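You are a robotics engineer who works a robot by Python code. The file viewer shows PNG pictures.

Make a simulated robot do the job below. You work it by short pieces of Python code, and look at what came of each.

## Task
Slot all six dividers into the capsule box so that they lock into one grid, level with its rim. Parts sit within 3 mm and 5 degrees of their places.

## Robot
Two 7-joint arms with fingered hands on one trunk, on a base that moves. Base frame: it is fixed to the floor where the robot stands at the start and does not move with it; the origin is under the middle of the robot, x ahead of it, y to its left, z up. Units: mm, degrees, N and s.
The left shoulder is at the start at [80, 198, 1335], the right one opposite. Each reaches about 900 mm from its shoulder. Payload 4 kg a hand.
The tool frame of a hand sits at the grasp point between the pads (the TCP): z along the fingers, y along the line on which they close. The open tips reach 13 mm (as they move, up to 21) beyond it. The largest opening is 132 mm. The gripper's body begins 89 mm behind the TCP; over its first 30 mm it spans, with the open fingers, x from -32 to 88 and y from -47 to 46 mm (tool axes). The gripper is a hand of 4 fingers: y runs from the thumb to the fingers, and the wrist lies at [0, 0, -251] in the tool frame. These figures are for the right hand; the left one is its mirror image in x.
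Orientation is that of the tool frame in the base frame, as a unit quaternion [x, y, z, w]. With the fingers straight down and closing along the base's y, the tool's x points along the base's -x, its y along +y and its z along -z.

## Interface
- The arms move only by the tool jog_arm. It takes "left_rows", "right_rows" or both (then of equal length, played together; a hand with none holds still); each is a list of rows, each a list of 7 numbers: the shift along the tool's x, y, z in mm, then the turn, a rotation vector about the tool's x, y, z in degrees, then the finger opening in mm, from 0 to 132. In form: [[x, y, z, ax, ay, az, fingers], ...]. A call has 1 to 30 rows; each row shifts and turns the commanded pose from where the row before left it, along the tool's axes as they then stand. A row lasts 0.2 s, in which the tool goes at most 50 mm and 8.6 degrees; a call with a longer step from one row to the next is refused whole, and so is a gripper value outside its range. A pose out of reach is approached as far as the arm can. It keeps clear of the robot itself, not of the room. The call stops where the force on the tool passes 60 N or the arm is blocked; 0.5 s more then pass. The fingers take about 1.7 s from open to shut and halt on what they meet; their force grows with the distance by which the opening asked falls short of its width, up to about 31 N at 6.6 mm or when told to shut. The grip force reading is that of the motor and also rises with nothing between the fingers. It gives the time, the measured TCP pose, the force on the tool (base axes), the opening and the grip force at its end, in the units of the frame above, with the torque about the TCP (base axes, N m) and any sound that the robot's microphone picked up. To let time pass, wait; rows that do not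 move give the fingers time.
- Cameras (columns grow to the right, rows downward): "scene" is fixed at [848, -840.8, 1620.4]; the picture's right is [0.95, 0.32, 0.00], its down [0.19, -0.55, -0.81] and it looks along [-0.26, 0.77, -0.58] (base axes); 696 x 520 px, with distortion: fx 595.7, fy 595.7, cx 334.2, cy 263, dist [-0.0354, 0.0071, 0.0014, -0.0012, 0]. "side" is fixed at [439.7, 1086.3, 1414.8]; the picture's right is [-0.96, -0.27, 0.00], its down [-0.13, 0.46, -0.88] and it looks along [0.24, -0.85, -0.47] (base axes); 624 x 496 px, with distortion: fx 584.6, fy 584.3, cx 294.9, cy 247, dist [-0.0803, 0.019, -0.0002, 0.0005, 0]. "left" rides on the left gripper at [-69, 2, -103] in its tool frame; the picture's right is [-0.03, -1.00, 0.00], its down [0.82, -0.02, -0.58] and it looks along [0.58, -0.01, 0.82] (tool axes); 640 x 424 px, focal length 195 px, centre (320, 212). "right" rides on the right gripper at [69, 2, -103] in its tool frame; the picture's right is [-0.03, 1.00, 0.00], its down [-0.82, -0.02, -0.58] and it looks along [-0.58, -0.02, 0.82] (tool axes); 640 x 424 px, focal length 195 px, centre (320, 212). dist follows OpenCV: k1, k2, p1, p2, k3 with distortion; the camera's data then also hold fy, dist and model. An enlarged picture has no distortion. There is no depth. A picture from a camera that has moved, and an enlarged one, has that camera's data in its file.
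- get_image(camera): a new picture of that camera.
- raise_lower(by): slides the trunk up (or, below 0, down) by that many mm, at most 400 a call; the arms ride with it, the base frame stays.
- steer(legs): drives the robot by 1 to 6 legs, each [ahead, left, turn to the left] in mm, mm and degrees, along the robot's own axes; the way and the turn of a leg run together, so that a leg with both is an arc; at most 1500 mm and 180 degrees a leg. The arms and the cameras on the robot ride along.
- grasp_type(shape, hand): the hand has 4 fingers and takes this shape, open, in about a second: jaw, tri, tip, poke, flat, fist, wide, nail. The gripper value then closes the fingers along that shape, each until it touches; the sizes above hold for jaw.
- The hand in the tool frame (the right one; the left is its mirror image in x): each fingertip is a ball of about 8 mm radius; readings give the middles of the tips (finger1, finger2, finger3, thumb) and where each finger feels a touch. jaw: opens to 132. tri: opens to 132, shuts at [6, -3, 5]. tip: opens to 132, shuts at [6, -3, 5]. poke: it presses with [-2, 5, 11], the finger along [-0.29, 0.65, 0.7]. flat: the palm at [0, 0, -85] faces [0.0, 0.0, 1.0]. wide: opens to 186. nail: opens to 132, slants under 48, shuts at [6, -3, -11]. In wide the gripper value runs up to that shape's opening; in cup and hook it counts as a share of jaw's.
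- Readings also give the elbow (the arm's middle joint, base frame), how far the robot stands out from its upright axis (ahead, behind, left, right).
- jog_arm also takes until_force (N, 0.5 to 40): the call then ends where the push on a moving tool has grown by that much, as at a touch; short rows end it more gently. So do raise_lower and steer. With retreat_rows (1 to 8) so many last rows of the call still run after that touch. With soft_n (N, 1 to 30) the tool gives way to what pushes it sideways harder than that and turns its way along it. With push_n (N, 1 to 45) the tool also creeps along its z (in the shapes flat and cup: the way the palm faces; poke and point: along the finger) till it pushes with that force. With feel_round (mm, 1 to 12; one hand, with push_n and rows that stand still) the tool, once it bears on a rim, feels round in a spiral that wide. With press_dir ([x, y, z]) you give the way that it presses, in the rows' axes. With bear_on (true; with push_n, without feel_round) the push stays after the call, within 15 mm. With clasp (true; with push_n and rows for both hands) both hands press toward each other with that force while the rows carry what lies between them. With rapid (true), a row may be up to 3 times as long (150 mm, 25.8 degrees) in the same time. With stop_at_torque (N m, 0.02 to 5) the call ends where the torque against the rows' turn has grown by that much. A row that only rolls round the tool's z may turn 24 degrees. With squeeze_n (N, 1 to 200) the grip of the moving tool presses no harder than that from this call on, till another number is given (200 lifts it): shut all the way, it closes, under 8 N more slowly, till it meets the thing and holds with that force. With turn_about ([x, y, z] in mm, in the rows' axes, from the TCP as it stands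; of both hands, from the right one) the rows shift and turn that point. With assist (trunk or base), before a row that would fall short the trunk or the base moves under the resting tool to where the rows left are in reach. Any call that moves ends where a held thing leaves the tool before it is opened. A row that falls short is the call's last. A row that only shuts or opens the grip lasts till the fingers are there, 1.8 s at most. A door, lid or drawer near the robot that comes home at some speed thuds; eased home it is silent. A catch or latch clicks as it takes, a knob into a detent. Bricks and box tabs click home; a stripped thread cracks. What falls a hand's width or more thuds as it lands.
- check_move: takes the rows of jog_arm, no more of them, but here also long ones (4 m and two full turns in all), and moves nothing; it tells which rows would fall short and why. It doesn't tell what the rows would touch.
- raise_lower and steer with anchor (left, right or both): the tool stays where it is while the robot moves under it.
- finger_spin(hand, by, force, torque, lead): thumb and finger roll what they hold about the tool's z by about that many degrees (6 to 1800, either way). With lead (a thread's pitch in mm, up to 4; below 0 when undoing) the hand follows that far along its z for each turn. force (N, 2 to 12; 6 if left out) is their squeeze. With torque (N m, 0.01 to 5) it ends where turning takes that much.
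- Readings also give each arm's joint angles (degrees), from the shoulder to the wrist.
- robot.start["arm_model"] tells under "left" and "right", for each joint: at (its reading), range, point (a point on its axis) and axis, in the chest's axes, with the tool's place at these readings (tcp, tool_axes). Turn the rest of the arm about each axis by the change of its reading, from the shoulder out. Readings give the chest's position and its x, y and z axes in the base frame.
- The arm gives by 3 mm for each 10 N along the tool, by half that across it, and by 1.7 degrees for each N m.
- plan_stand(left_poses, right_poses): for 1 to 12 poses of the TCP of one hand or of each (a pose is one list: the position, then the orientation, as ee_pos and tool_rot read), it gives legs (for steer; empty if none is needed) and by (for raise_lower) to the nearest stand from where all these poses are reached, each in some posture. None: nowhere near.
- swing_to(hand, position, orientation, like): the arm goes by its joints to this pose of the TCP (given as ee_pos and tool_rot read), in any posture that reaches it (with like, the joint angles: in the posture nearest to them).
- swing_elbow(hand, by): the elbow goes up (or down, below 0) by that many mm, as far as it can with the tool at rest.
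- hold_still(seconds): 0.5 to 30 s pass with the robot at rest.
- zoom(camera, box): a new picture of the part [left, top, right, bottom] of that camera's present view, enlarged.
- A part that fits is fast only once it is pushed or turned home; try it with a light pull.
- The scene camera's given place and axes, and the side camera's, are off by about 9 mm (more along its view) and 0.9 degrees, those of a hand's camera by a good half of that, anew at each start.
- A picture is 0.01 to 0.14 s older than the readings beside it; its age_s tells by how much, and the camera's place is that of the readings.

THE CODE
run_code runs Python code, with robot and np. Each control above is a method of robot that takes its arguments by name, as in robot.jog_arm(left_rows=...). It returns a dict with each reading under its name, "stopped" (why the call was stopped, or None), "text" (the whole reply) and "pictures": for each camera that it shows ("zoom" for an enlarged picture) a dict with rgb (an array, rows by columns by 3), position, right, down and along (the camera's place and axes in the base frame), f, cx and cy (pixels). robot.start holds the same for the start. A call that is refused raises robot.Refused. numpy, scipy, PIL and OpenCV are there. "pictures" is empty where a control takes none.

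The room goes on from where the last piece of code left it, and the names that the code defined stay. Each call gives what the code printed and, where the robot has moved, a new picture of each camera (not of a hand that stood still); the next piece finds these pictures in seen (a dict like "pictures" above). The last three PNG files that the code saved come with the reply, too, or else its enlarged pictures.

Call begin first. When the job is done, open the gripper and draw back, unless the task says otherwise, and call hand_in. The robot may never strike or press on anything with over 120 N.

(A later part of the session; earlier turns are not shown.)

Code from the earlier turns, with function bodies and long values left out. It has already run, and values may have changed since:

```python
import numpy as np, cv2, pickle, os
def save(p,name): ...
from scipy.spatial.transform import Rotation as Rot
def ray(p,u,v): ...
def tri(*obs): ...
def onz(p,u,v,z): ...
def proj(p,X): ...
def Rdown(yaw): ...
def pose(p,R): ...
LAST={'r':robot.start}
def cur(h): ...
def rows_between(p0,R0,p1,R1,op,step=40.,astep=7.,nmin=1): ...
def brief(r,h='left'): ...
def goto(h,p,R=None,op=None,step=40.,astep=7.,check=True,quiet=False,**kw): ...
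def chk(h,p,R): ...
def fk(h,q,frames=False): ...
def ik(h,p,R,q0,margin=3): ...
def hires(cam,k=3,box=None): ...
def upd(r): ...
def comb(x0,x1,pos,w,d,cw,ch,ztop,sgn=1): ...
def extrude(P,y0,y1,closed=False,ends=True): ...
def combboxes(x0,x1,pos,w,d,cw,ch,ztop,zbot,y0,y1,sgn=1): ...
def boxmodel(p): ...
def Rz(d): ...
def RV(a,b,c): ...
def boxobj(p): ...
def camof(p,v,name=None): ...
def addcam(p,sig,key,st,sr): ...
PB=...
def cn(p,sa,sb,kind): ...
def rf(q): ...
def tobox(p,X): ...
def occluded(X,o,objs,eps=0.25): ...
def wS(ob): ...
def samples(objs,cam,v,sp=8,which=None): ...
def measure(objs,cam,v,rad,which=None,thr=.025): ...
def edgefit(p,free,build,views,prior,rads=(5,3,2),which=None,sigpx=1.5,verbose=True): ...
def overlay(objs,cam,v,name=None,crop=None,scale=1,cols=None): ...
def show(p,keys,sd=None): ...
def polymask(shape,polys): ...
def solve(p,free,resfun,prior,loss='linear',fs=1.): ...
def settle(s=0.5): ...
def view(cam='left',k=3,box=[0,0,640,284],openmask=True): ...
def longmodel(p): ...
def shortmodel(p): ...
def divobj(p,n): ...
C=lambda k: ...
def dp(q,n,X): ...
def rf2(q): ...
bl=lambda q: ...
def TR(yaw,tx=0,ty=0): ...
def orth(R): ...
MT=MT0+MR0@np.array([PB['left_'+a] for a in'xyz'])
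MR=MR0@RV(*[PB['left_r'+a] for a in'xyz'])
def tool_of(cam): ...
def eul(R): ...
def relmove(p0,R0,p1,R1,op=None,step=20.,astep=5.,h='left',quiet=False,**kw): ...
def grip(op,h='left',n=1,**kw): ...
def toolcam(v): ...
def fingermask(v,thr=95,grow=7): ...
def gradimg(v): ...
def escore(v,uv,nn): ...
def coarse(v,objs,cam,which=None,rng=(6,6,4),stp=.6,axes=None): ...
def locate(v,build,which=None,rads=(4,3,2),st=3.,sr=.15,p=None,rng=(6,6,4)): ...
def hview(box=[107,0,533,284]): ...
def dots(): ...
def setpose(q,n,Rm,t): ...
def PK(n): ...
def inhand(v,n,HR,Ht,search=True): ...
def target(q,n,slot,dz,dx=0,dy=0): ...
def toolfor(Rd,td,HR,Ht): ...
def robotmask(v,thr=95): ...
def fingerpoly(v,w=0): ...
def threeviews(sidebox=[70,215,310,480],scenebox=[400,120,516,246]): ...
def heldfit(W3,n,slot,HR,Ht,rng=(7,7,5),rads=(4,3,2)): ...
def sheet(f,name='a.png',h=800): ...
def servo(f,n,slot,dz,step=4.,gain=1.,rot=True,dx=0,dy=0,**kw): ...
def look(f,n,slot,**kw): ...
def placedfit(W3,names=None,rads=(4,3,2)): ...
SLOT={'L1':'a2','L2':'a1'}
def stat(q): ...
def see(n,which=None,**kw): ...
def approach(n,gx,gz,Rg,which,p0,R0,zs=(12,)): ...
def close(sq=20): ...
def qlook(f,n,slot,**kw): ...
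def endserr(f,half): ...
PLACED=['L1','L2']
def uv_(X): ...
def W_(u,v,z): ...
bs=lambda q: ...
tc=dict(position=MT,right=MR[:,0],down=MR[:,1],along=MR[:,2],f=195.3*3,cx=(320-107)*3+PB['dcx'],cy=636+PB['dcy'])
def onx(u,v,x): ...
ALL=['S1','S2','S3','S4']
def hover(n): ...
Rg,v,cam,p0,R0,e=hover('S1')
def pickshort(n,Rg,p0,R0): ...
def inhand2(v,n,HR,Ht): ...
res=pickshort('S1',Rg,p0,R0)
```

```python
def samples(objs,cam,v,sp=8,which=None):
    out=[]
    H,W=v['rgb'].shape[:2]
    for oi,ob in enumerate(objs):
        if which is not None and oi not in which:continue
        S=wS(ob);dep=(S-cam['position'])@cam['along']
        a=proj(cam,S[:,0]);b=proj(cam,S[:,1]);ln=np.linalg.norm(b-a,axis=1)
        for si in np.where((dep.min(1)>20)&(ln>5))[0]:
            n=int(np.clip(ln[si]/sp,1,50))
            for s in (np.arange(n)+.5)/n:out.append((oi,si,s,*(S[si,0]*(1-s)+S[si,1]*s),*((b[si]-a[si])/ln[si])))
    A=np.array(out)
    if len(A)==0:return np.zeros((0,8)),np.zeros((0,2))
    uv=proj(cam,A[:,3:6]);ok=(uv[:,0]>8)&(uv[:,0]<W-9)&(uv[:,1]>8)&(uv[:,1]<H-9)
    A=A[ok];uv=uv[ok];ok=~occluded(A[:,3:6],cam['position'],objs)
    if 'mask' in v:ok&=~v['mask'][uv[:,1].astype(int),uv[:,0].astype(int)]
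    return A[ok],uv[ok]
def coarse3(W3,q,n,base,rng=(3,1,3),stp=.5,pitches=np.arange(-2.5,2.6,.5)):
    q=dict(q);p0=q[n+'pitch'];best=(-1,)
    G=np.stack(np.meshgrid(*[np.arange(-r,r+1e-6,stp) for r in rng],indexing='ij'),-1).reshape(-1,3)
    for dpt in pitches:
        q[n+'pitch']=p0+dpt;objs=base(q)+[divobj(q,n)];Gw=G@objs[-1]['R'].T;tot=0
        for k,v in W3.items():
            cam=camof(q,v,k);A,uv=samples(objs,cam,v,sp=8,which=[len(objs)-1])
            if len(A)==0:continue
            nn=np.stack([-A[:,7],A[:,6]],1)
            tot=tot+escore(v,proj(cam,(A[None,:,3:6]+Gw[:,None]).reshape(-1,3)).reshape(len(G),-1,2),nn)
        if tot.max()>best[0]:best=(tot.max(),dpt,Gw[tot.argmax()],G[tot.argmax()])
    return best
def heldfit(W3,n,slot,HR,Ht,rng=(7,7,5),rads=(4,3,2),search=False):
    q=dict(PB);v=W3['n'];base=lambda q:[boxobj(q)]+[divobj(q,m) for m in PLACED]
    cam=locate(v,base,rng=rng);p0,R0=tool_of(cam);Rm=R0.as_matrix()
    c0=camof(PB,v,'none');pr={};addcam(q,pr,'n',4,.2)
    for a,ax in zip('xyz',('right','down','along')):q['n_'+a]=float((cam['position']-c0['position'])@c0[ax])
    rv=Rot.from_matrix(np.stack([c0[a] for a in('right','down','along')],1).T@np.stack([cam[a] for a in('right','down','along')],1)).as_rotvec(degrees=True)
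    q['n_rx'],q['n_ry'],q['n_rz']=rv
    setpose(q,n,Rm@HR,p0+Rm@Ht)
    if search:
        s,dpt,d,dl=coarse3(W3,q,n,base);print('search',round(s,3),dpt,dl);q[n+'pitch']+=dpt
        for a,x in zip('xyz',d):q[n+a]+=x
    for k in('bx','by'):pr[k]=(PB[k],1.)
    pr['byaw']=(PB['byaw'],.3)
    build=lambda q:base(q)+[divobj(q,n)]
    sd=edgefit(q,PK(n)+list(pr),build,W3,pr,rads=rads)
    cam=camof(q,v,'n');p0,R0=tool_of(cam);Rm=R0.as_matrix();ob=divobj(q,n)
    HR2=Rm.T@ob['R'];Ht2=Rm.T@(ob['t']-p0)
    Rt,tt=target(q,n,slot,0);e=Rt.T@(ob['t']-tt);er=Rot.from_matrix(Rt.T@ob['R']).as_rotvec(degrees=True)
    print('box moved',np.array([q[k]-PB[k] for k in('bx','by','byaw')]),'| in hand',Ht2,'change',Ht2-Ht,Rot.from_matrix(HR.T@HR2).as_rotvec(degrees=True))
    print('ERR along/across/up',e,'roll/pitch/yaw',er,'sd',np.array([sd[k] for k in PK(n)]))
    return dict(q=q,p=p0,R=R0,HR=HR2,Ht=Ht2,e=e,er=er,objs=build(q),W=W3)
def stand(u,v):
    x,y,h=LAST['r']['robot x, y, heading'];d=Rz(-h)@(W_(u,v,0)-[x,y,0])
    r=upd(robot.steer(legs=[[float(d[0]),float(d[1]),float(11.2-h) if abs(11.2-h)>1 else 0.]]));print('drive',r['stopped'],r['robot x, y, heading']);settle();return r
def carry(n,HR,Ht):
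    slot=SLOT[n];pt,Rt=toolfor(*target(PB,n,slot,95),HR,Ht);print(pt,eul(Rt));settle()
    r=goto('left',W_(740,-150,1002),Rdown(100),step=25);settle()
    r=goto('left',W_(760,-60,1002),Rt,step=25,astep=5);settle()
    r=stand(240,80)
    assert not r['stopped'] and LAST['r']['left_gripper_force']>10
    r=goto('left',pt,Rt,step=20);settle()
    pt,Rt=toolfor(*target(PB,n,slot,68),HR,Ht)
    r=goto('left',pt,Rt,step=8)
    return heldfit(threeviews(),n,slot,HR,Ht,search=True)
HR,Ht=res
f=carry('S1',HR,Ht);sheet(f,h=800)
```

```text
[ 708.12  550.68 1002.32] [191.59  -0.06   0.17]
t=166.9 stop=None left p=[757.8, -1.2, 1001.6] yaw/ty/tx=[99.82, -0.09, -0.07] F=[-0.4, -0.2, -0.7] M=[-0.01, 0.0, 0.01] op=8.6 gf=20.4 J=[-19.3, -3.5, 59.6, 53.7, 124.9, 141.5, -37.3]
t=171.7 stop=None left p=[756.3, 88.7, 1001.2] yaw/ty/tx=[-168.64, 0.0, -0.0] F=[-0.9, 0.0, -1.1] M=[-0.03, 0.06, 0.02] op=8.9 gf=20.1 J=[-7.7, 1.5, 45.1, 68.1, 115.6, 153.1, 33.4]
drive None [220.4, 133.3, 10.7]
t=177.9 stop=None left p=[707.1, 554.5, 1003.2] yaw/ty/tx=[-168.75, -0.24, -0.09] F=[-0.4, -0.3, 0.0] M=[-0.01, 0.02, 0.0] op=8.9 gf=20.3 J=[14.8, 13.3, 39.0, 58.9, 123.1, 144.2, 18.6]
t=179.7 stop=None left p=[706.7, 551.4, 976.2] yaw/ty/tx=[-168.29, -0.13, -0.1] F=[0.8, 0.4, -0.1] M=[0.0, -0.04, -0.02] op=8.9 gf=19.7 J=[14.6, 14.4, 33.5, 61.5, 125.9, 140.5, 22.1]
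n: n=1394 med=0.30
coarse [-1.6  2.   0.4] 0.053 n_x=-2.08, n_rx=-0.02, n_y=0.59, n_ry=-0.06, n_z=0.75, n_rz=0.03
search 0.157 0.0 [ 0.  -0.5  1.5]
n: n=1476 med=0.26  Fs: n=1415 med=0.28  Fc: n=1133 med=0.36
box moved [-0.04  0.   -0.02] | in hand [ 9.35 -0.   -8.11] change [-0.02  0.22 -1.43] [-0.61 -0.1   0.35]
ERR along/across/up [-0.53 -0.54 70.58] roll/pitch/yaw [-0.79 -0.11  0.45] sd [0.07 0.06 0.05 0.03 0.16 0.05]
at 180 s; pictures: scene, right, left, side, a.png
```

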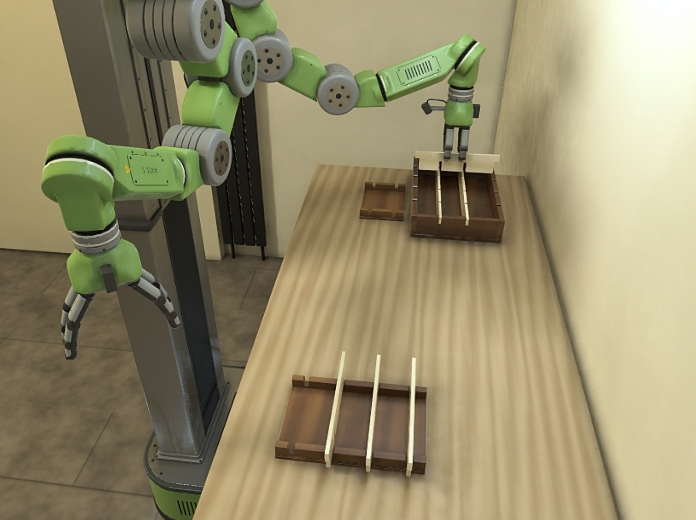

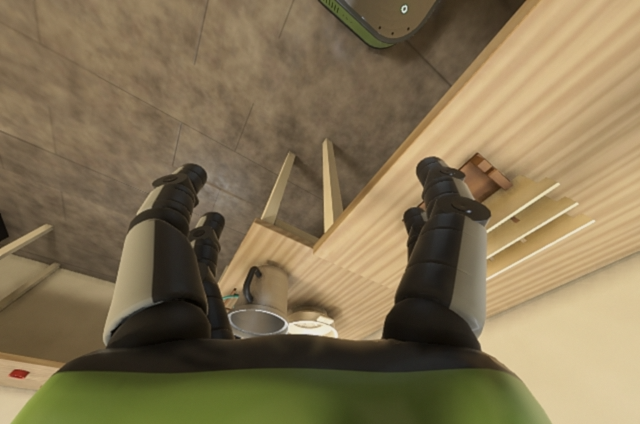

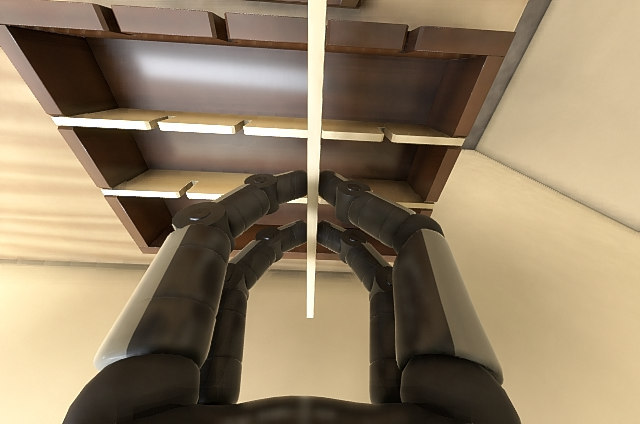

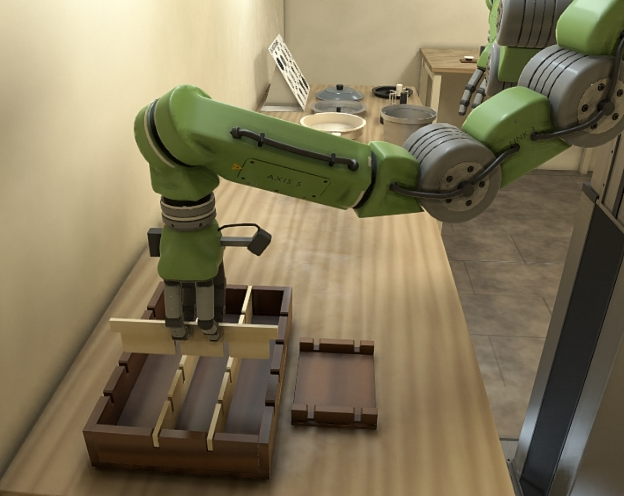

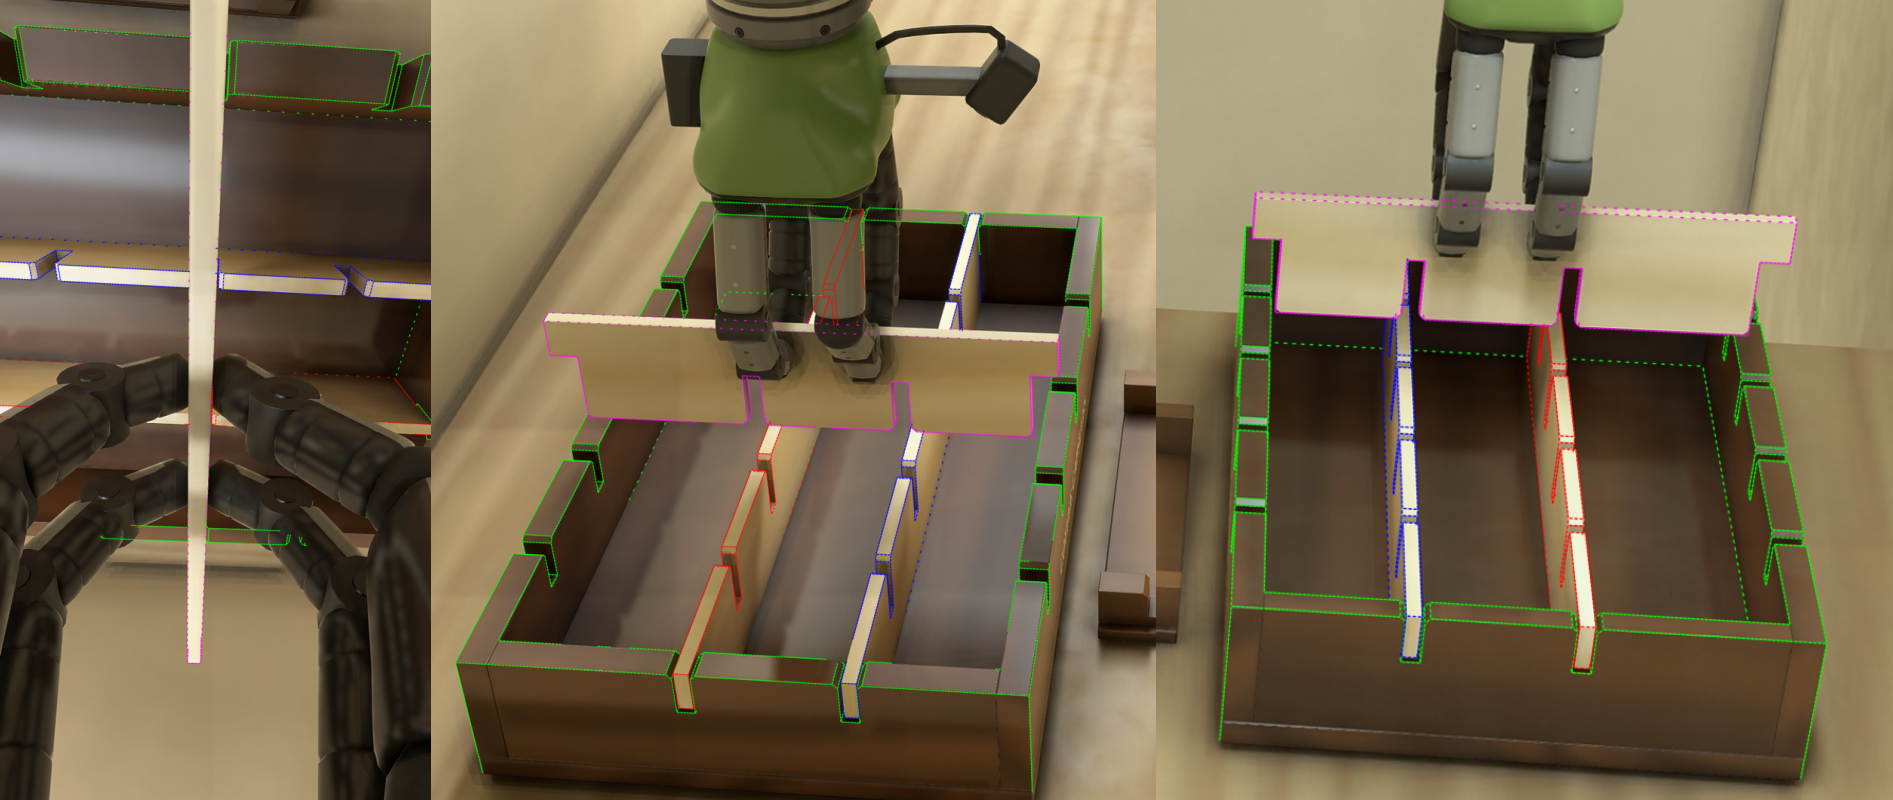

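```python
def insert(f,n,zs=(40,28,14,3.5)):
    slot=SLOT[n]
    r=servo(f,n,slot,56);f=qlook(f,n,slot)
    for i in range(3):
        if endserr(f,105)<1.3 and abs(f['er'][1])<.6 and abs(f['e'][0])<1.3:break
        r=servo(f,n,slot,55,gain=.8,rot=abs(f['er'][2])>.3 or abs(f['er'][1])>.5);f=qlook(f,n,slot)
    if endserr(f,105)>1.8 or abs(f['e'][0])>1.8:return f,False
    for z in zs:
        r=servo(f,n,slot,z,step=2.5 if z>30 else 2,gain=.8,rot=False,until_force=4);f=qlook(f,n,slot)
        if r['stopped'] or abs(f['e'][2]-z)>3.5:return f,False
    return f,True
f,ok=insert(f,'S1');print(ok);sheet(f,h=700)
```

```text
t=181.3 stop=None left p=[706.7, 551.6, 959.1] yaw/ty/tx=[-168.86, -0.06, 0.58] F=[-0.9, 0.6, -0.9] M=[0.01, 0.02, 0.01] op=8.9 gf=19.6 J=[14.2, 14.9, 30.5, 61.9, 128.1, 136.3, 24.7]
n: n=1421 med=0.28  Fs: n=1389 med=0.28  Fc: n=1094 med=0.39
box moved [-0.03 -0.01 -0.01] | in hand [ 9.3  -0.01 -8.03] change [-0.06 -0.01  0.08] [-0.   -0.03  0.  ]
ERR along/across/up [-0.16 -0.15 54.27] roll/pitch/yaw [-0.01 -0.1  -0.09] sd [0.07 0.06 0.05 0.03 0.18 0.04] F [-0.17, -0.15, -0.75]
t=183.3 stop=None left p=[707.6, 551.6, 947.6] yaw/ty/tx=[-168.86, -0.06, 0.58] F=[0.5, 0.3, -0.7] M=[0.0, -0.01, 0.04] op=8.9 gf=19.7 J=[14.2, 15.3, 28.4, 62.0, 130.2, 133.3, 26.8]
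n: n=1412 med=0.30  Fs: n=1399 med=0.26  Fc: n=1087 med=0.34
box moved [-0.02 -0.01 -0.01] | in hand [ 9.36 -0.04 -8.14] change [ 0.06 -0.03 -0.11] [-0.04  0.02  0.  ]
ERR along/across/up [-0.06 -0.53 41.57] roll/pitch/yaw [-0.03 -0.09 -0.08] sd [0.07 0.06 0.05 0.03 0.15 0.04] F [0.48, -0.34, -0.05]
t=185.7 stop=None left p=[706.1, 550.8, 931.3] yaw/ty/tx=[-168.86, -0.06, 0.58] F=[0.1, 0.4, -0.1] M=[0.01, 0.02, -0.01] op=9.0 gf=20.5 J=[14.2, 15.8, 26.0, 61.8, 132.6, 129.8, 29.2]
n: n=1382 med=0.35  Fs: n=1388 med=0.29  Fc: n=1061 med=0.37
box moved [-0.05 -0.   -0.  ] | in hand [ 9.47 -0.02 -8.18] change [ 0.11  0.02 -0.05] [-0.02  0.05  0.01]
ERR along/across/up [-0.29 -0.63 26.62] roll/pitch/yaw [-0.01 -0.07 -0.05] sd [0.08 0.05 0.05 0.03 0.15 0.05] F [0.19, -0.14, -0.62]
t=188.0 stop=None left p=[708.3, 551.4, 921.7] yaw/ty/tx=[-168.86, -0.06, 0.58] F=[0.1, 1.5, 2.1] M=[0.0, 0.0, -0.01] op=9.0 gf=20.7 J=[14.1, 16.6, 24.1, 61.3, 134.4, 127.0, 31.1]
n: n=1249 med=0.42  Fs: n=1234 med=0.34  Fc: n=1017 med=0.44
box moved [-0.01  0.    0.01] | in hand [ 9.93  0.04 -8.64] change [ 0.46  0.06 -0.46] [-0.16  0.04 -0.01]
ERR along/across/up [ 0.3  -0.26 15.53] roll/pitch/yaw [-0.19 -0.5  -0.05] sd [0.09 0.06 0.05 0.04 0.15 0.05] F [-0.77, 1.39, 1.35]
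t=190.3 stop=None left p=[707.8, 552.4, 907.1] yaw/ty/tx=[-168.86, -0.06, 0.58] F=[0.5, -0.7, 1.4] M=[-0.02, -0.01, -0.02] op=9.0 gf=19.7 J=[14.4, 16.9, 22.2, 60.8, 136.3, 123.9, 32.8]
n: n=1350 med=0.48  Fs: n=1343 med=0.44  Fc: n=1038 med=0.46
box moved [-0.07  0.02 -0.  ] | in hand [ 9.46  0.04 -8.24] change [-0.47  0.    0.4 ] [0.06 0.05 0.1 ]
ERR along/across/up [-0.69  0.55  1.67] roll/pitch/yaw [-0.09 -0.05  0.04] sd [0.11 0.05 0.06 0.04 0.15 0.05] F [1.2, -0.78, 0.19]
True
at 191 s; pictures: scene, left, side, a.png
```

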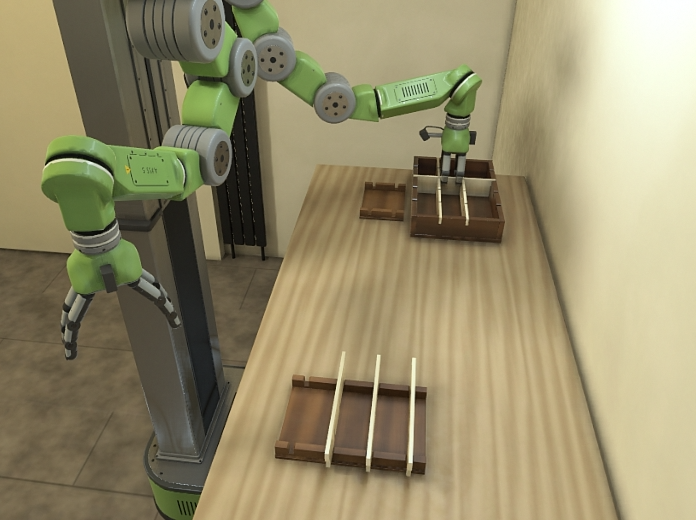

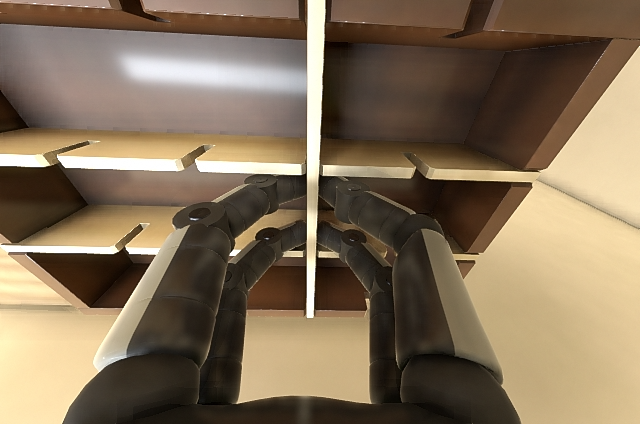

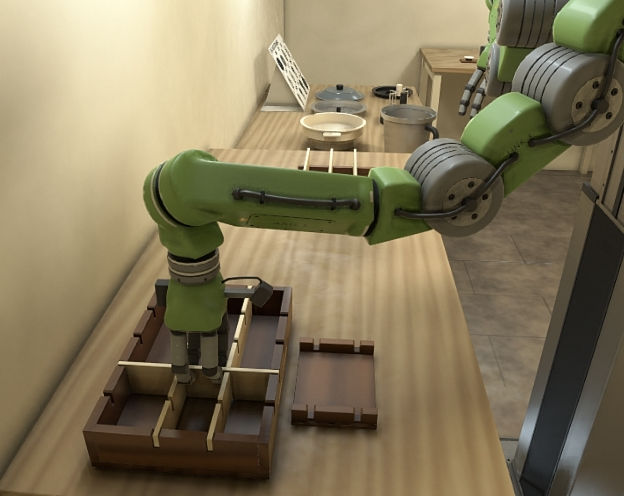

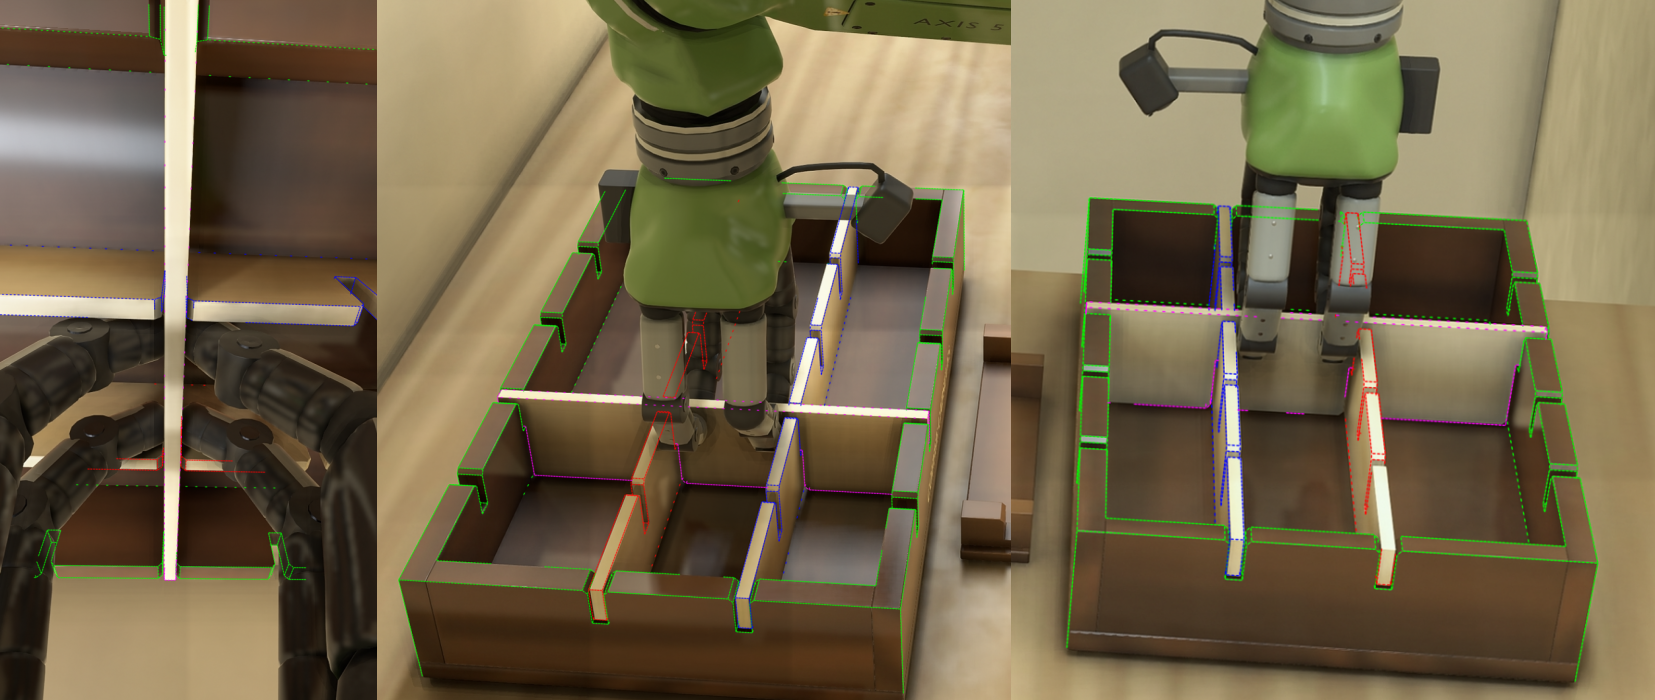

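```python
def finish(f,n):
    slot=SLOT[n]
    r=servo(f,n,slot,-1.2,step=1,gain=.5,rot=False,until_force=4);f=qlook(f,n,slot)
    r=grip(22)
    r=relmove(f['p'],f['R'],f['p']+[0,0,24],f['R'],step=4,until_force=4)
    if r['stopped']:return f
    r=relmove(f['p'],f['R'],f['p']+[0,0,70],f['R'],step=25,op=32)
    for k in PK(n):PB[k]=f['q'][k]
    PLACED.append(n)
    return placedfit(threeviews())
g=finish(f,'S1');sheet(g,h=600)
```

```text
t=191.6 stop=None left p=[707.1, 551.6, 906.6] yaw/ty/tx=[-168.86, -0.06, 0.58] F=[-0.2, -0.3, -0.3] M=[-0.01, 0.0, 0.0] op=8.9 gf=19.6 J=[14.3, 17.0, 21.9, 60.7, 136.6, 123.4, 33.1]
n: n=1325 med=0.45  Fs: n=1295 med=0.43  Fc: n=1008 med=0.45
box moved [-0.06  0.01 -0.  ] | in hand [ 9.42 -0.03 -8.21] change [-0.04 -0.07  0.03] [ 0.31  0.03 -0.  ]
ERR along/across/up [-0.71  0.52 -0.24] roll/pitch/yaw [ 0.24 -0.05  0.03] sd [0.12 0.05 0.06 0.04 0.55 0.05] F [0.0, 0.01, 0.21]
t=193.5 stop=None left p=[706.6, 551.3, 905.1] yaw/ty/tx=[-168.86, -0.06, 0.58] F=[-0.1, -0.9, -0.1] M=[0.01, -0.02, -0.01] op=23.0 gf=0.2 J=[14.3, 17.0, 21.8, 60.7, 136.7, 123.2, 33.2]
[[-18.2, 18.3, 4.7], [17.7, 18.5, 5.4], [17.4, -17.9, 5.3], [-18.6, -17.8, 4.9]]
t=195.1 stop=None left p=[707.2, 551.6, 928.8] yaw/ty/tx=[-168.86, -0.06, 0.58] F=[0.4, -0.1, -0.3] M=[0.01, -0.01, 0.0] op=22.4 gf=0.0 J=[14.3, 15.8, 25.5, 61.9, 133.1, 129.1, 29.6]
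t=196.1 stop=None left p=[708.4, 549.3, 999.9] yaw/ty/tx=[-168.86, -0.05, 0.7] F=[1.0, 0.3, 0.2] M=[-0.04, 0.0, 0.03] op=33.2 gf=0.2 J=[14.0, 13.7, 37.6, 60.9, 121.0, 145.8, 17.7]
n: n=1489 med=0.43
coarse [-1.2  1.2  0.8] 0.056 n_x=-1.14, n_rx=0.03, n_y=0.49, n_ry=-0.07, n_z=0.82, n_rz=-0.01
n: n=1506 med=0.27  Fs: n=1455 med=0.24  Fc: n=1123 med=0.36
box moved [-0.02 -0.01 -0.02]
L1 along/across/up [ 0.12  0.15 -0.24] roll/pitch/yaw [-0.13  0.05  0.05]
L2 along/across/up [ 0.1   0.13 -0.21] roll/pitch/yaw [-0.03  0.02  0.05]
S1 along/across/up [-0.73  0.51 -0.28] roll/pitch/yaw [-0.45 -0.04  0.02]
at 197 s; pictures: scene, left, side, a.png
```

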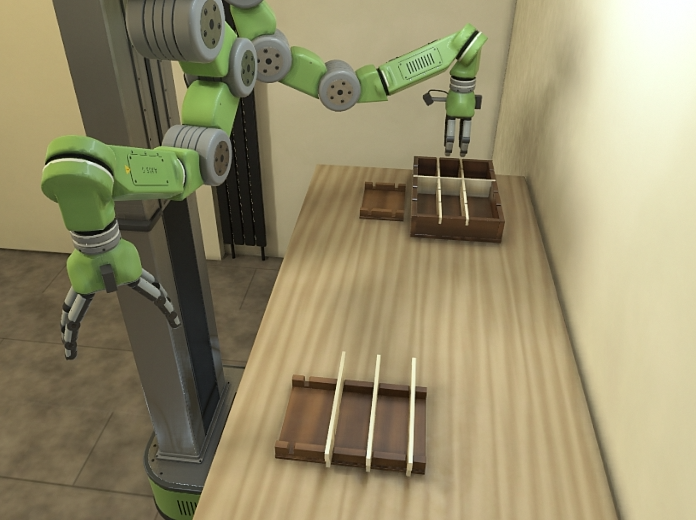

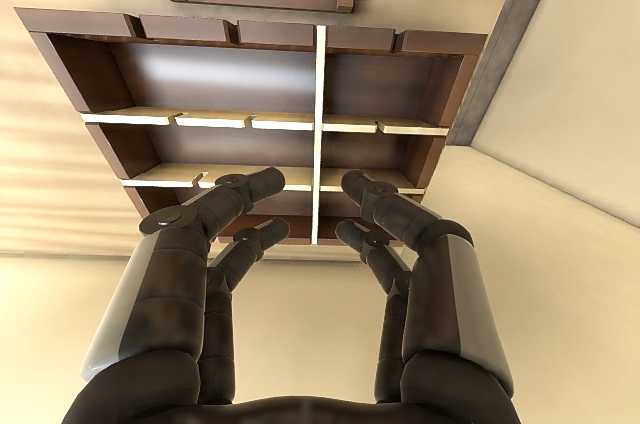

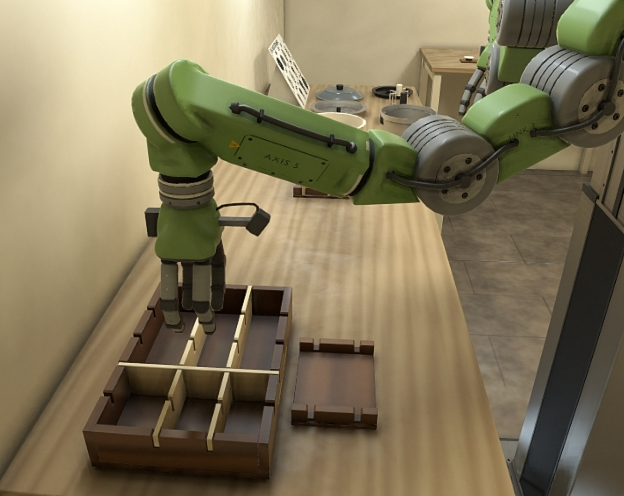

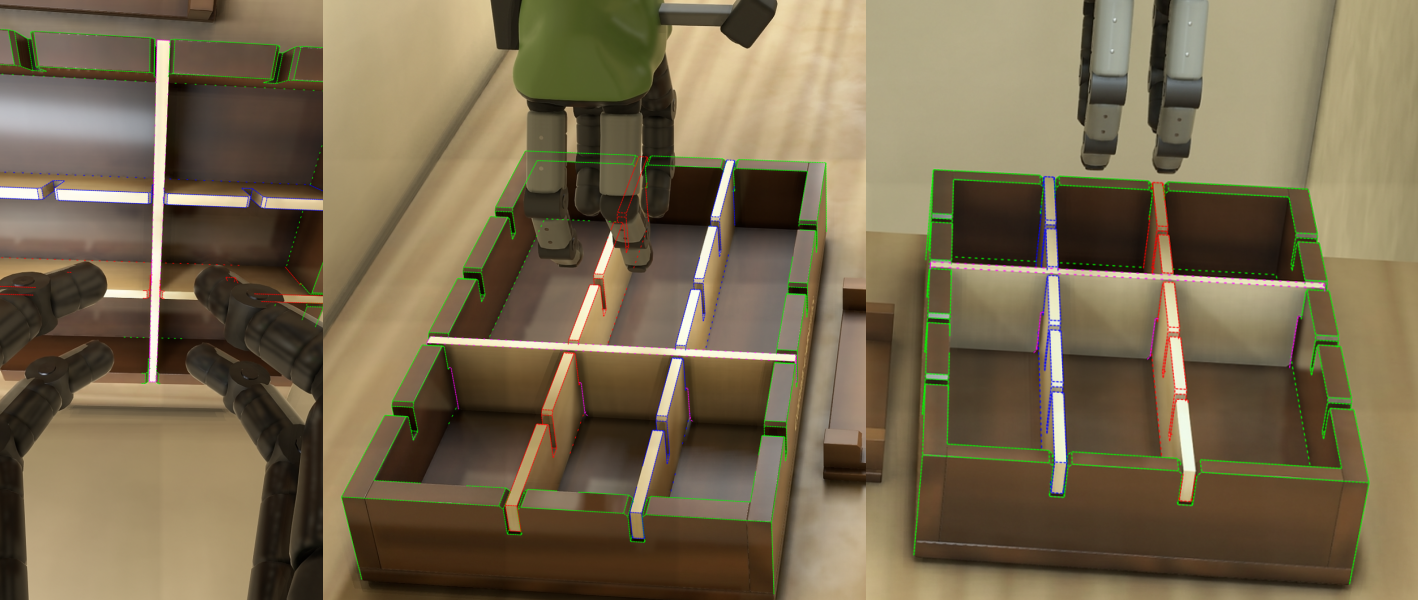

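```python
def back():
    settle();r=goto('left',W_(720,200,1010),Rdown(100),step=30,astep=6,quiet=True);settle()
    r=stand(240,-200);assert not r['stopped']
back()
Rg,v,cam,p0,R0,e=hover('S2')
res=pickshort('S2',Rg,p0,R0) if abs(e[1])<4 else None
print(res is not None)
```

```text
drive None [274.6, -138.4, 11.2]
t=207.2 stop=None left p=[652.0, -256.7, 1002.2] yaw/ty/tx=[99.98, -0.15, 0.18] F=[0.1, -0.2, 0.5] M=[-0.02, 0.0, -0.02] op=33.2 gf=0.0 J=[-54.8, 4.8, 47.5, 59.9, 120.7, 146.7, -5.5]
t=209.0 stop=None left p=[650.0, -256.2, 957.4] yaw/ty/tx=[99.98, -0.1, -0.24] F=[0.6, -0.1, 0.4] M=[-0.01, 0.05, -0.04] op=33.2 gf=0.1 J=[-54.8, 6.4, 37.7, 64.2, 127.6, 138.1, 1.1]
n: n=398 med=0.18
coarse [ 0.6 -0.   0.2] 0.058 n_x=-0.86, n_rx=0.03, n_y=-0.02, n_ry=0.01, n_z=-0.06, n_rz=0.05
tool in divider frame [-7.51  2.93 44.17] [99.93 -0.    0.39] div yaw 99.91 vision-reading [-1.31  0.52 -1.18]
t=210.6 stop=None left p=[652.6, -256.3, 927.1] yaw/ty/tx=[101.12, 0.23, -0.1] F=[-0.1, 0.5, -0.2] M=[0.0, -0.01, 0.02] op=33.2 gf=0.0 J=[-54.5, 8.6, 32.1, 63.6, 132.2, 131.5, 6.7]
n: n=379 med=0.18
coarse [ 1.2 -0.6 -1. ] 0.056 n_x=-1.08, n_rx=0.01, n_y=0.05, n_ry=0.00, n_z=-1.30, n_rz=-0.06
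tool in divider frame [-8.54  0.39 15.73] [101.11  -0.27   0.15] div yaw 99.91 vision-reading [-1.01  0.14  0.59]
t=212.8 stop=None left p=[654.6, -256.9, 905.8] yaw/ty/tx=[101.61, -0.16, 0.02] F=[0.5, 0.2, 0.0] M=[0.01, -0.01, -0.01] op=33.2 gf=0.0 J=[-54.6, 9.8, 28.4, 63.0, 135.2, 126.1, 10.6]
n: n=332 med=0.15
coarse [ 2.4 -1.8 -1. ] 0.054 n_x=-1.50, n_rx=0.05, n_y=-1.11, n_ry=-0.12, n_z=-1.77, n_rz=-0.06
tool in divider frame [-8.99 -1.15 -6.19] [101.61   0.13  -0.06] div yaw 99.91 vision-reading [-1.39  0.77  0.06]
t=213.9 stop=None left p=[652.8, -257.9, 903.5] yaw/ty/tx=[101.61, -0.16, 0.02] F=[0.0, -0.4, -0.3] M=[-0.02, -0.01, -0.01] op=33.2 gf=0.1 J=[-54.7, 9.9, 28.1, 62.9, 135.5, 125.8, 11.0]
n: n=306 med=0.16
coarse [ 1.2 -0.  -1. ] 0.053 n_x=-0.76, n_rx=-0.05, n_y=0.02, n_ry=-0.07, n_z=-0.69, n_rz=-0.04
tool in divider frame [-9.2  -0.06 -7.75] [101.61   0.13  -0.08] div yaw 99.91 vision-reading [-0.23  1.38  0.51]
t=215.7 stop=None left p=[652.3, -258.1, 903.7] yaw/ty/tx=[101.61, -0.16, 0.02] F=[0.0, -0.9, 0.3] M=[0.01, 0.02, 0.0] op=11.6 gf=0.1 J=[-54.8, 9.8, 28.2, 63.0, 135.4, 125.8, 11.0]
[[-18.1, 9.7, 3.4], [17.3, 9.7, 4.1], [17.8, -11.3, 3.8], [-18.4, -11.3, 4.3]]
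t=217.5 stop=None left p=[652.3, -258.1, 903.6] yaw/ty/tx=[101.61, -0.16, 0.02] F=[0.2, 0.0, 0.3] M=[0.0, 0.02, 0.01] op=8.8 gf=20.0 J=[-54.8, 9.8, 28.2, 63.0, 135.4, 125.8, 11.0]
[[-18.2, 7.8, 3.2], [17.9, 7.5, 2.8], [17.3, -8.1, 3.0], [-17.7, -7.9, 2.8]] [[-18.1, 2.8, 3.1], [18.2, 2.7, 3.3], [17.7, -3.2, 2.2], [-17.4, -2.5, 2.5]] [-0.08, -0.11, 0.07]
t=219.6 stop=None left p=[652.8, -258.2, 926.4] yaw/ty/tx=[101.61, -0.02, 0.57] F=[-0.7, 0.6, -0.2] M=[-0.02, 0.01, 0.02] op=8.8 gf=19.7 J=[-55.0, 9.3, 31.9, 63.0, 131.3, 131.8, 7.2]
t=220.9 stop=None left p=[654.8, -258.1, 1000.2] yaw/ty/tx=[101.61, -0.02, 0.57] F=[0.1, 0.1, -0.3] M=[0.03, 0.01, 0.01] op=8.8 gf=20.2 J=[-54.9, 6.5, 45.7, 60.4, 118.9, 148.5, -5.3]
none: n=77 med=0.36
in hand t [-9.21 -0.23 -7.73] -> [-9.21 -0.72 -7.78] rot change [-0.13 -0.03  0.28]
True
at 221 s; pictures: scene, right, left, side, a.png
```

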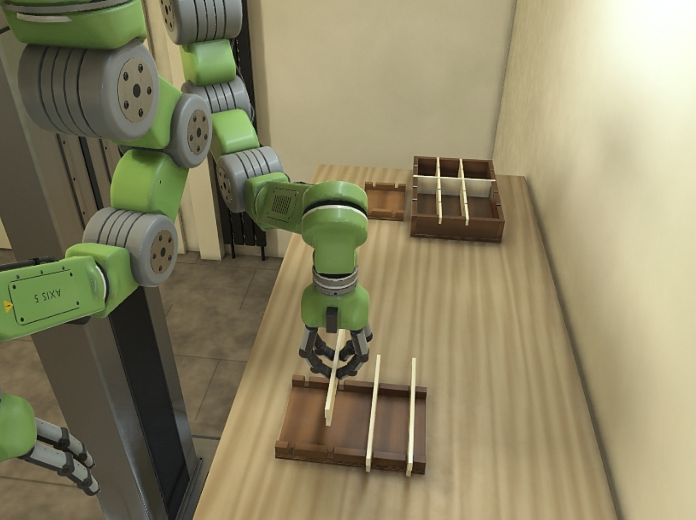

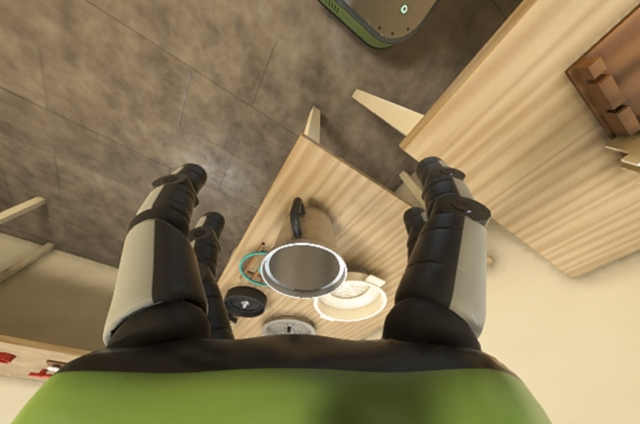

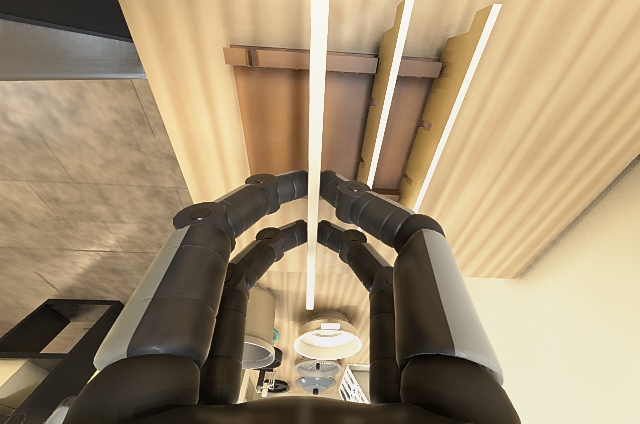

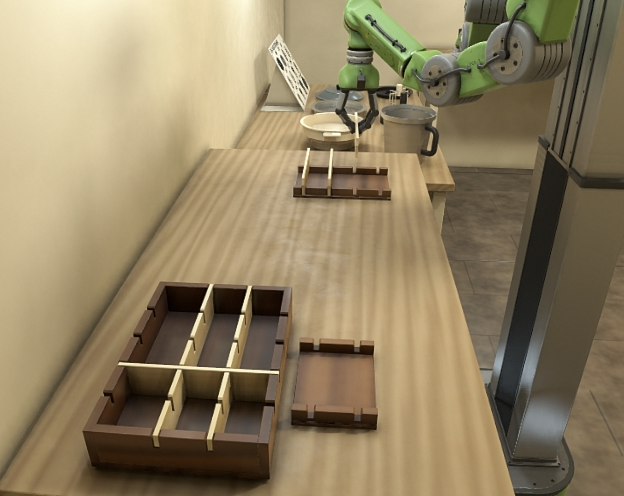

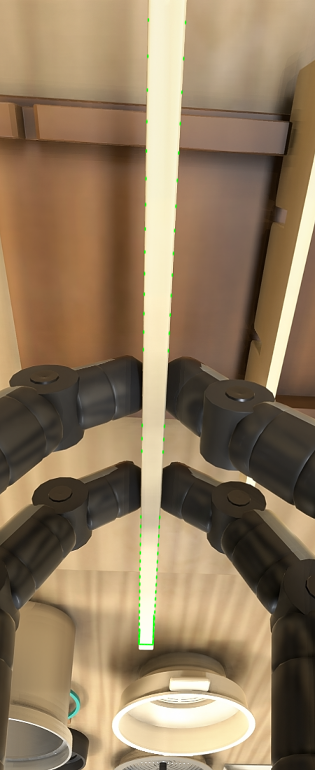

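```python
HR,Ht=res
f=carry('S2',HR,Ht);sheet(f,h=700)
```

```text
[ 719.05  490.69 1001.24] [11.63 -0.06 -0.05]
t=224.5 stop=None left p=[753.5, -2.9, 998.5] yaw/ty/tx=[99.98, 0.28, -0.51] F=[0.1, 0.0, 0.2] M=[0.02, -0.04, 0.0] op=8.8 gf=19.8 J=[-19.6, -3.3, 56.7, 58.7, 121.4, 146.8, -40.3]
t=229.0 stop=None left p=[760.1, 87.6, 1003.0] yaw/ty/tx=[11.36, -0.11, 0.01] F=[0.0, 0.8, -1.4] M=[-0.02, 0.03, -0.01] op=8.8 gf=19.9 J=[-8.3, -8.8, 73.5, 41.7, 129.7, 134.8, -131.5]
drive None [220.6, 115.4, 11.0]
t=234.8 stop=None left p=[719.1, 489.6, 1003.3] yaw/ty/tx=[11.48, -0.23, 0.02] F=[0.4, 0.7, 0.1] M=[0.01, 0.0, 0.01] op=8.8 gf=19.9 J=[8.8, 2.8, 67.5, 33.3, 133.0, 130.0, -145.2]
t=236.5 stop=None left p=[718.4, 490.7, 973.3] yaw/ty/tx=[12.17, -0.13, -0.1] F=[0.4, -0.4, 0.7] M=[-0.02, -0.04, 0.0] op=8.8 gf=19.6 J=[8.9, 3.6, 62.3, 34.4, 136.2, 125.0, -141.7]
n: n=1113 med=0.29
coarse [-1.6  0.2 -0.8] 0.054 n_x=0.24, n_rx=0.03, n_y=-0.73, n_ry=0.02, n_z=-1.43, n_rz=0.03
search 0.169 0.5 [0.  0.  1.5]
n: n=1196 med=0.26  Fs: n=1505 med=0.26  Fc: n=1034 med=0.38
box moved [0.1  0.01 0.01] | in hand [-9.08 -0.76 -9.23] change [ 0.13 -0.03 -1.45] [0.84 0.38 0.18]
ERR along/across/up [ 0.36 -0.55 68.38] roll/pitch/yaw [0.81 0.42 0.53] sd [0.08 0.06 0.05 0.03 0.18 0.04]
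at 237 s; pictures: scene, right, left, side, a.png
```

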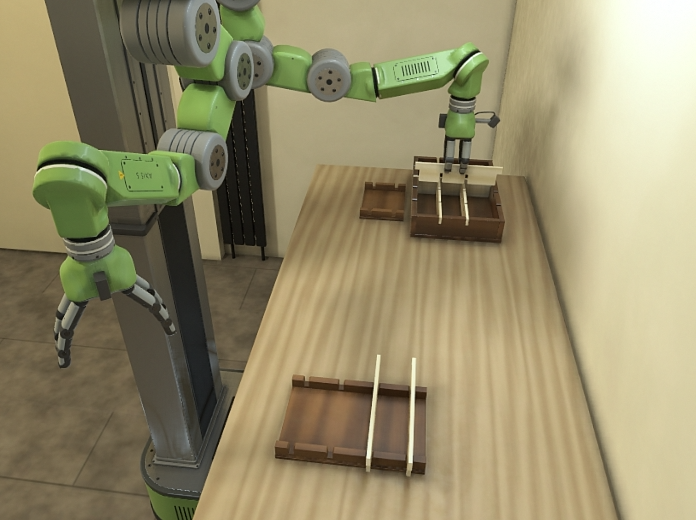

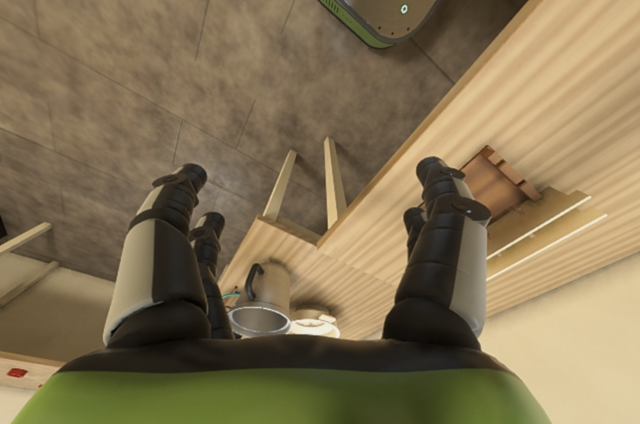

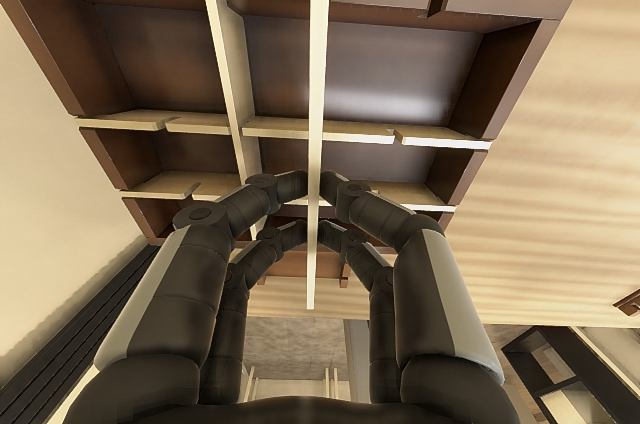

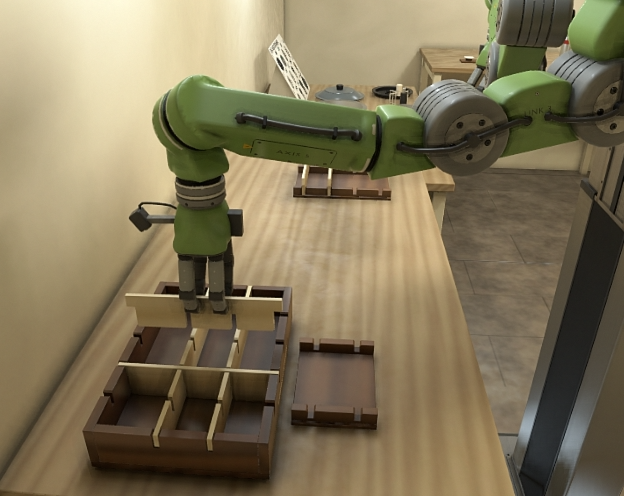

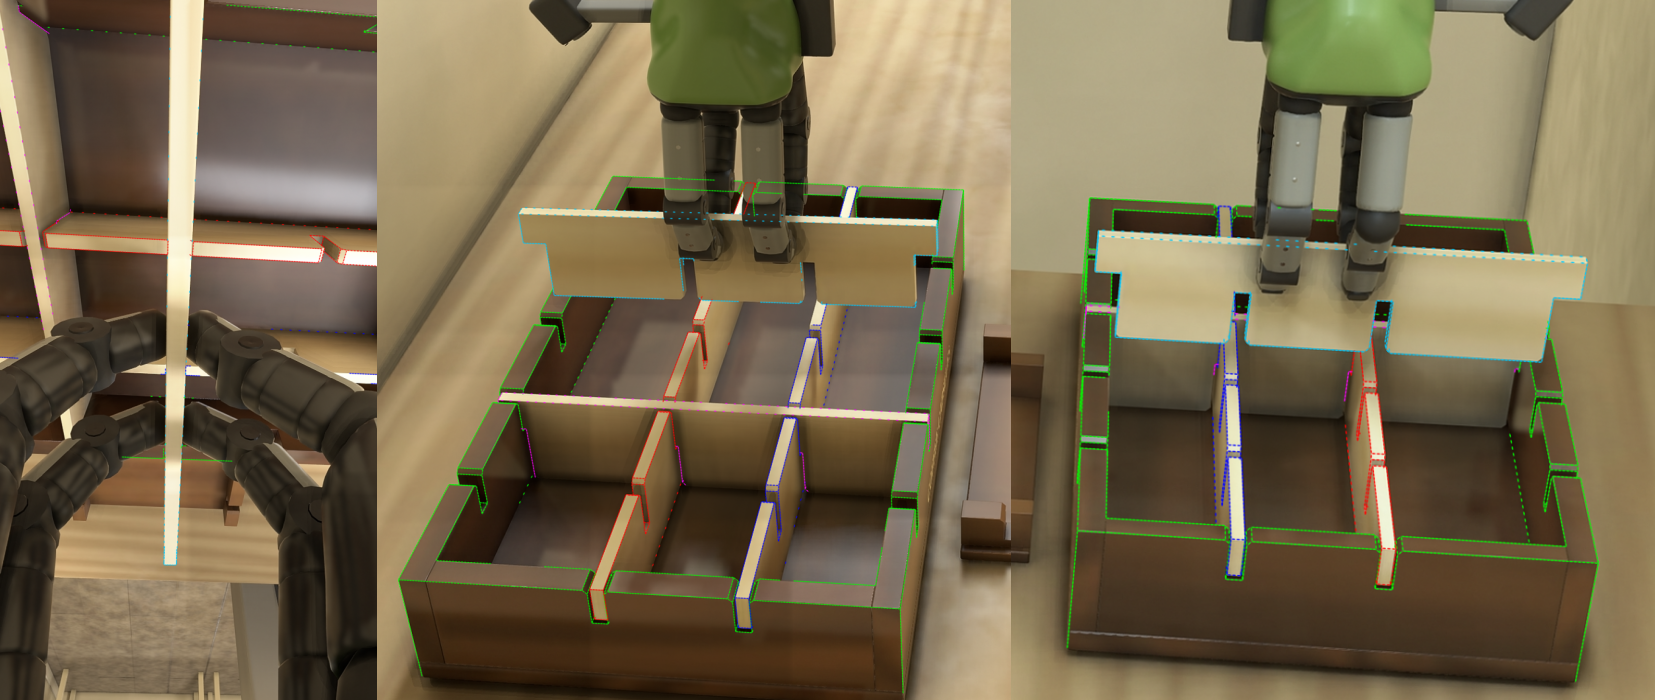

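```python
f,ok=insert(f,'S2');print(ok)
if ok:g=finish(f,'S2');sheet(g,h=600)
else:sheet(f,h=700)
```

```text
t=238.1 stop=None left p=[719.8, 491.7, 960.6] yaw/ty/tx=[11.47, -0.64, -0.63] F=[-1.0, 0.3, -0.6] M=[0.01, 0.0, 0.03] op=8.8 gf=19.9 J=[9.6, 4.0, 60.0, 34.9, 138.6, 122.4, -141.2]
n: n=1172 med=0.27  Fs: n=1534 med=0.25  Fc: n=1028 med=0.37
box moved [0.09 0.01 0.01] | in hand [-9.13 -0.75 -9.18] change [-0.05  0.    0.05] [-0.02  0.   -0.01]
ERR along/across/up [ 1.49  0.99 55.93] roll/pitch/yaw [-0.08  0.02  0.02] sd [0.07 0.06 0.05 0.03 0.17 0.04] F [0.11, 0.37, -0.01]
t=239.1 stop=None left p=[717.6, 491.4, 960.8] yaw/ty/tx=[11.59, -0.76, -0.73] F=[-0.6, 0.0, -0.3] M=[0.0, -0.01, 0.01] op=8.8 gf=20.2 J=[9.5, 3.3, 60.4, 35.4, 138.6, 122.4, -141.2]
n: n=1129 med=0.26  Fs: n=1533 med=0.25  Fc: n=1029 med=0.37
box moved [0.07 0.01 0.  ] | in hand [-9.11 -0.75 -9.17] change [0.02 0.   0.02] [ 0.02 -0.    0.  ]
ERR along/across/up [-0.33  0.47 55.02] roll/pitch/yaw [-0.06  0.03  0.02] sd [0.07 0.06 0.05 0.03 0.17 0.04] F [-0.19, 0.18, -0.62]
t=241.7 stop=None left p=[717.9, 489.4, 946.2] yaw/ty/tx=[11.59, -0.65, -0.74] F=[0.4, 0.6, 0.5] M=[0.0, -0.04, -0.01] op=8.8 gf=20.4 J=[9.4, 3.6, 58.1, 35.8, 140.1, 119.9, -139.6]
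n: n=1077 med=0.24  Fs: n=1617 med=0.28  Fc: n=967 med=0.41
box moved [ 0.04 -0.01 -0.01] | in hand [-9.07 -0.75 -9.06] change [ 0.04 -0.    0.11] [-0.29 -0.1   0.  ]
ERR along/across/up [-0.83 -0.96 40.35] roll/pitch/yaw [-0.35 -0.09  0.05] sd [0.07 0.06 0.06 0.04 0.18 0.05] F [0.39, 0.01, -0.13]
t=243.9 stop=None left p=[718.0, 489.7, 932.7] yaw/ty/tx=[11.59, -0.65, -0.74] F=[1.0, -0.8, -0.1] M=[0.0, -0.01, 0.01] op=8.8 gf=19.7 J=[9.4, 4.1, 56.1, 35.8, 141.3, 117.7, -138.3]
n: n=1055 med=0.26  Fs: n=1555 med=0.27  Fc: n=1113 med=0.37
box moved [ 0.03  0.   -0.01] | in hand [-9.18 -0.73 -9.06] change [-0.11  0.02 -0.  ] [0.14 0.12 0.03]
ERR along/across/up [-0.67 -1.25 28.25] roll/pitch/yaw [-0.2  -0.    0.07] sd [0.08 0.06 0.05 0.04 0.19 0.05] F [0.19, -0.08, -0.42]
t=247.4 stop=stopped in row 8 (left hand): the force on the tool changed by as much as was asked; the commanded pose now lies on the row's line, as far along as the tool got left p=[719.7, 491.8, 917.1] yaw/ty/tx=[11.47, -0.65, -0.74] F=[0.3, -1.7, -0.4] M=[-0.02, 0.0, 0.02] op=8.8 gf=20.2 J=[9.6, 5.3, 53.0, 35.6, 143.1, 114.6, -137.0]
n: n=1038 med=0.26  Fs: n=1458 med=0.36  Fc: n=1061 med=0.38
box moved [ 0.04  0.01 -0.01] | in hand [-9.21 -0.87 -9.13] change [-0.03 -0.14 -0.07] [ 0.03 -0.   -0.03]
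ERR along/across/up [ 0.11  0.62 11.93] roll/pitch/yaw [-0.18 -0.05  0.02] sd [0.1  0.05 0.06 0.04 0.23 0.05] F [0.64, -2.15, 0.71]
False
at 248 s; pictures: scene, left, side, a.png
```

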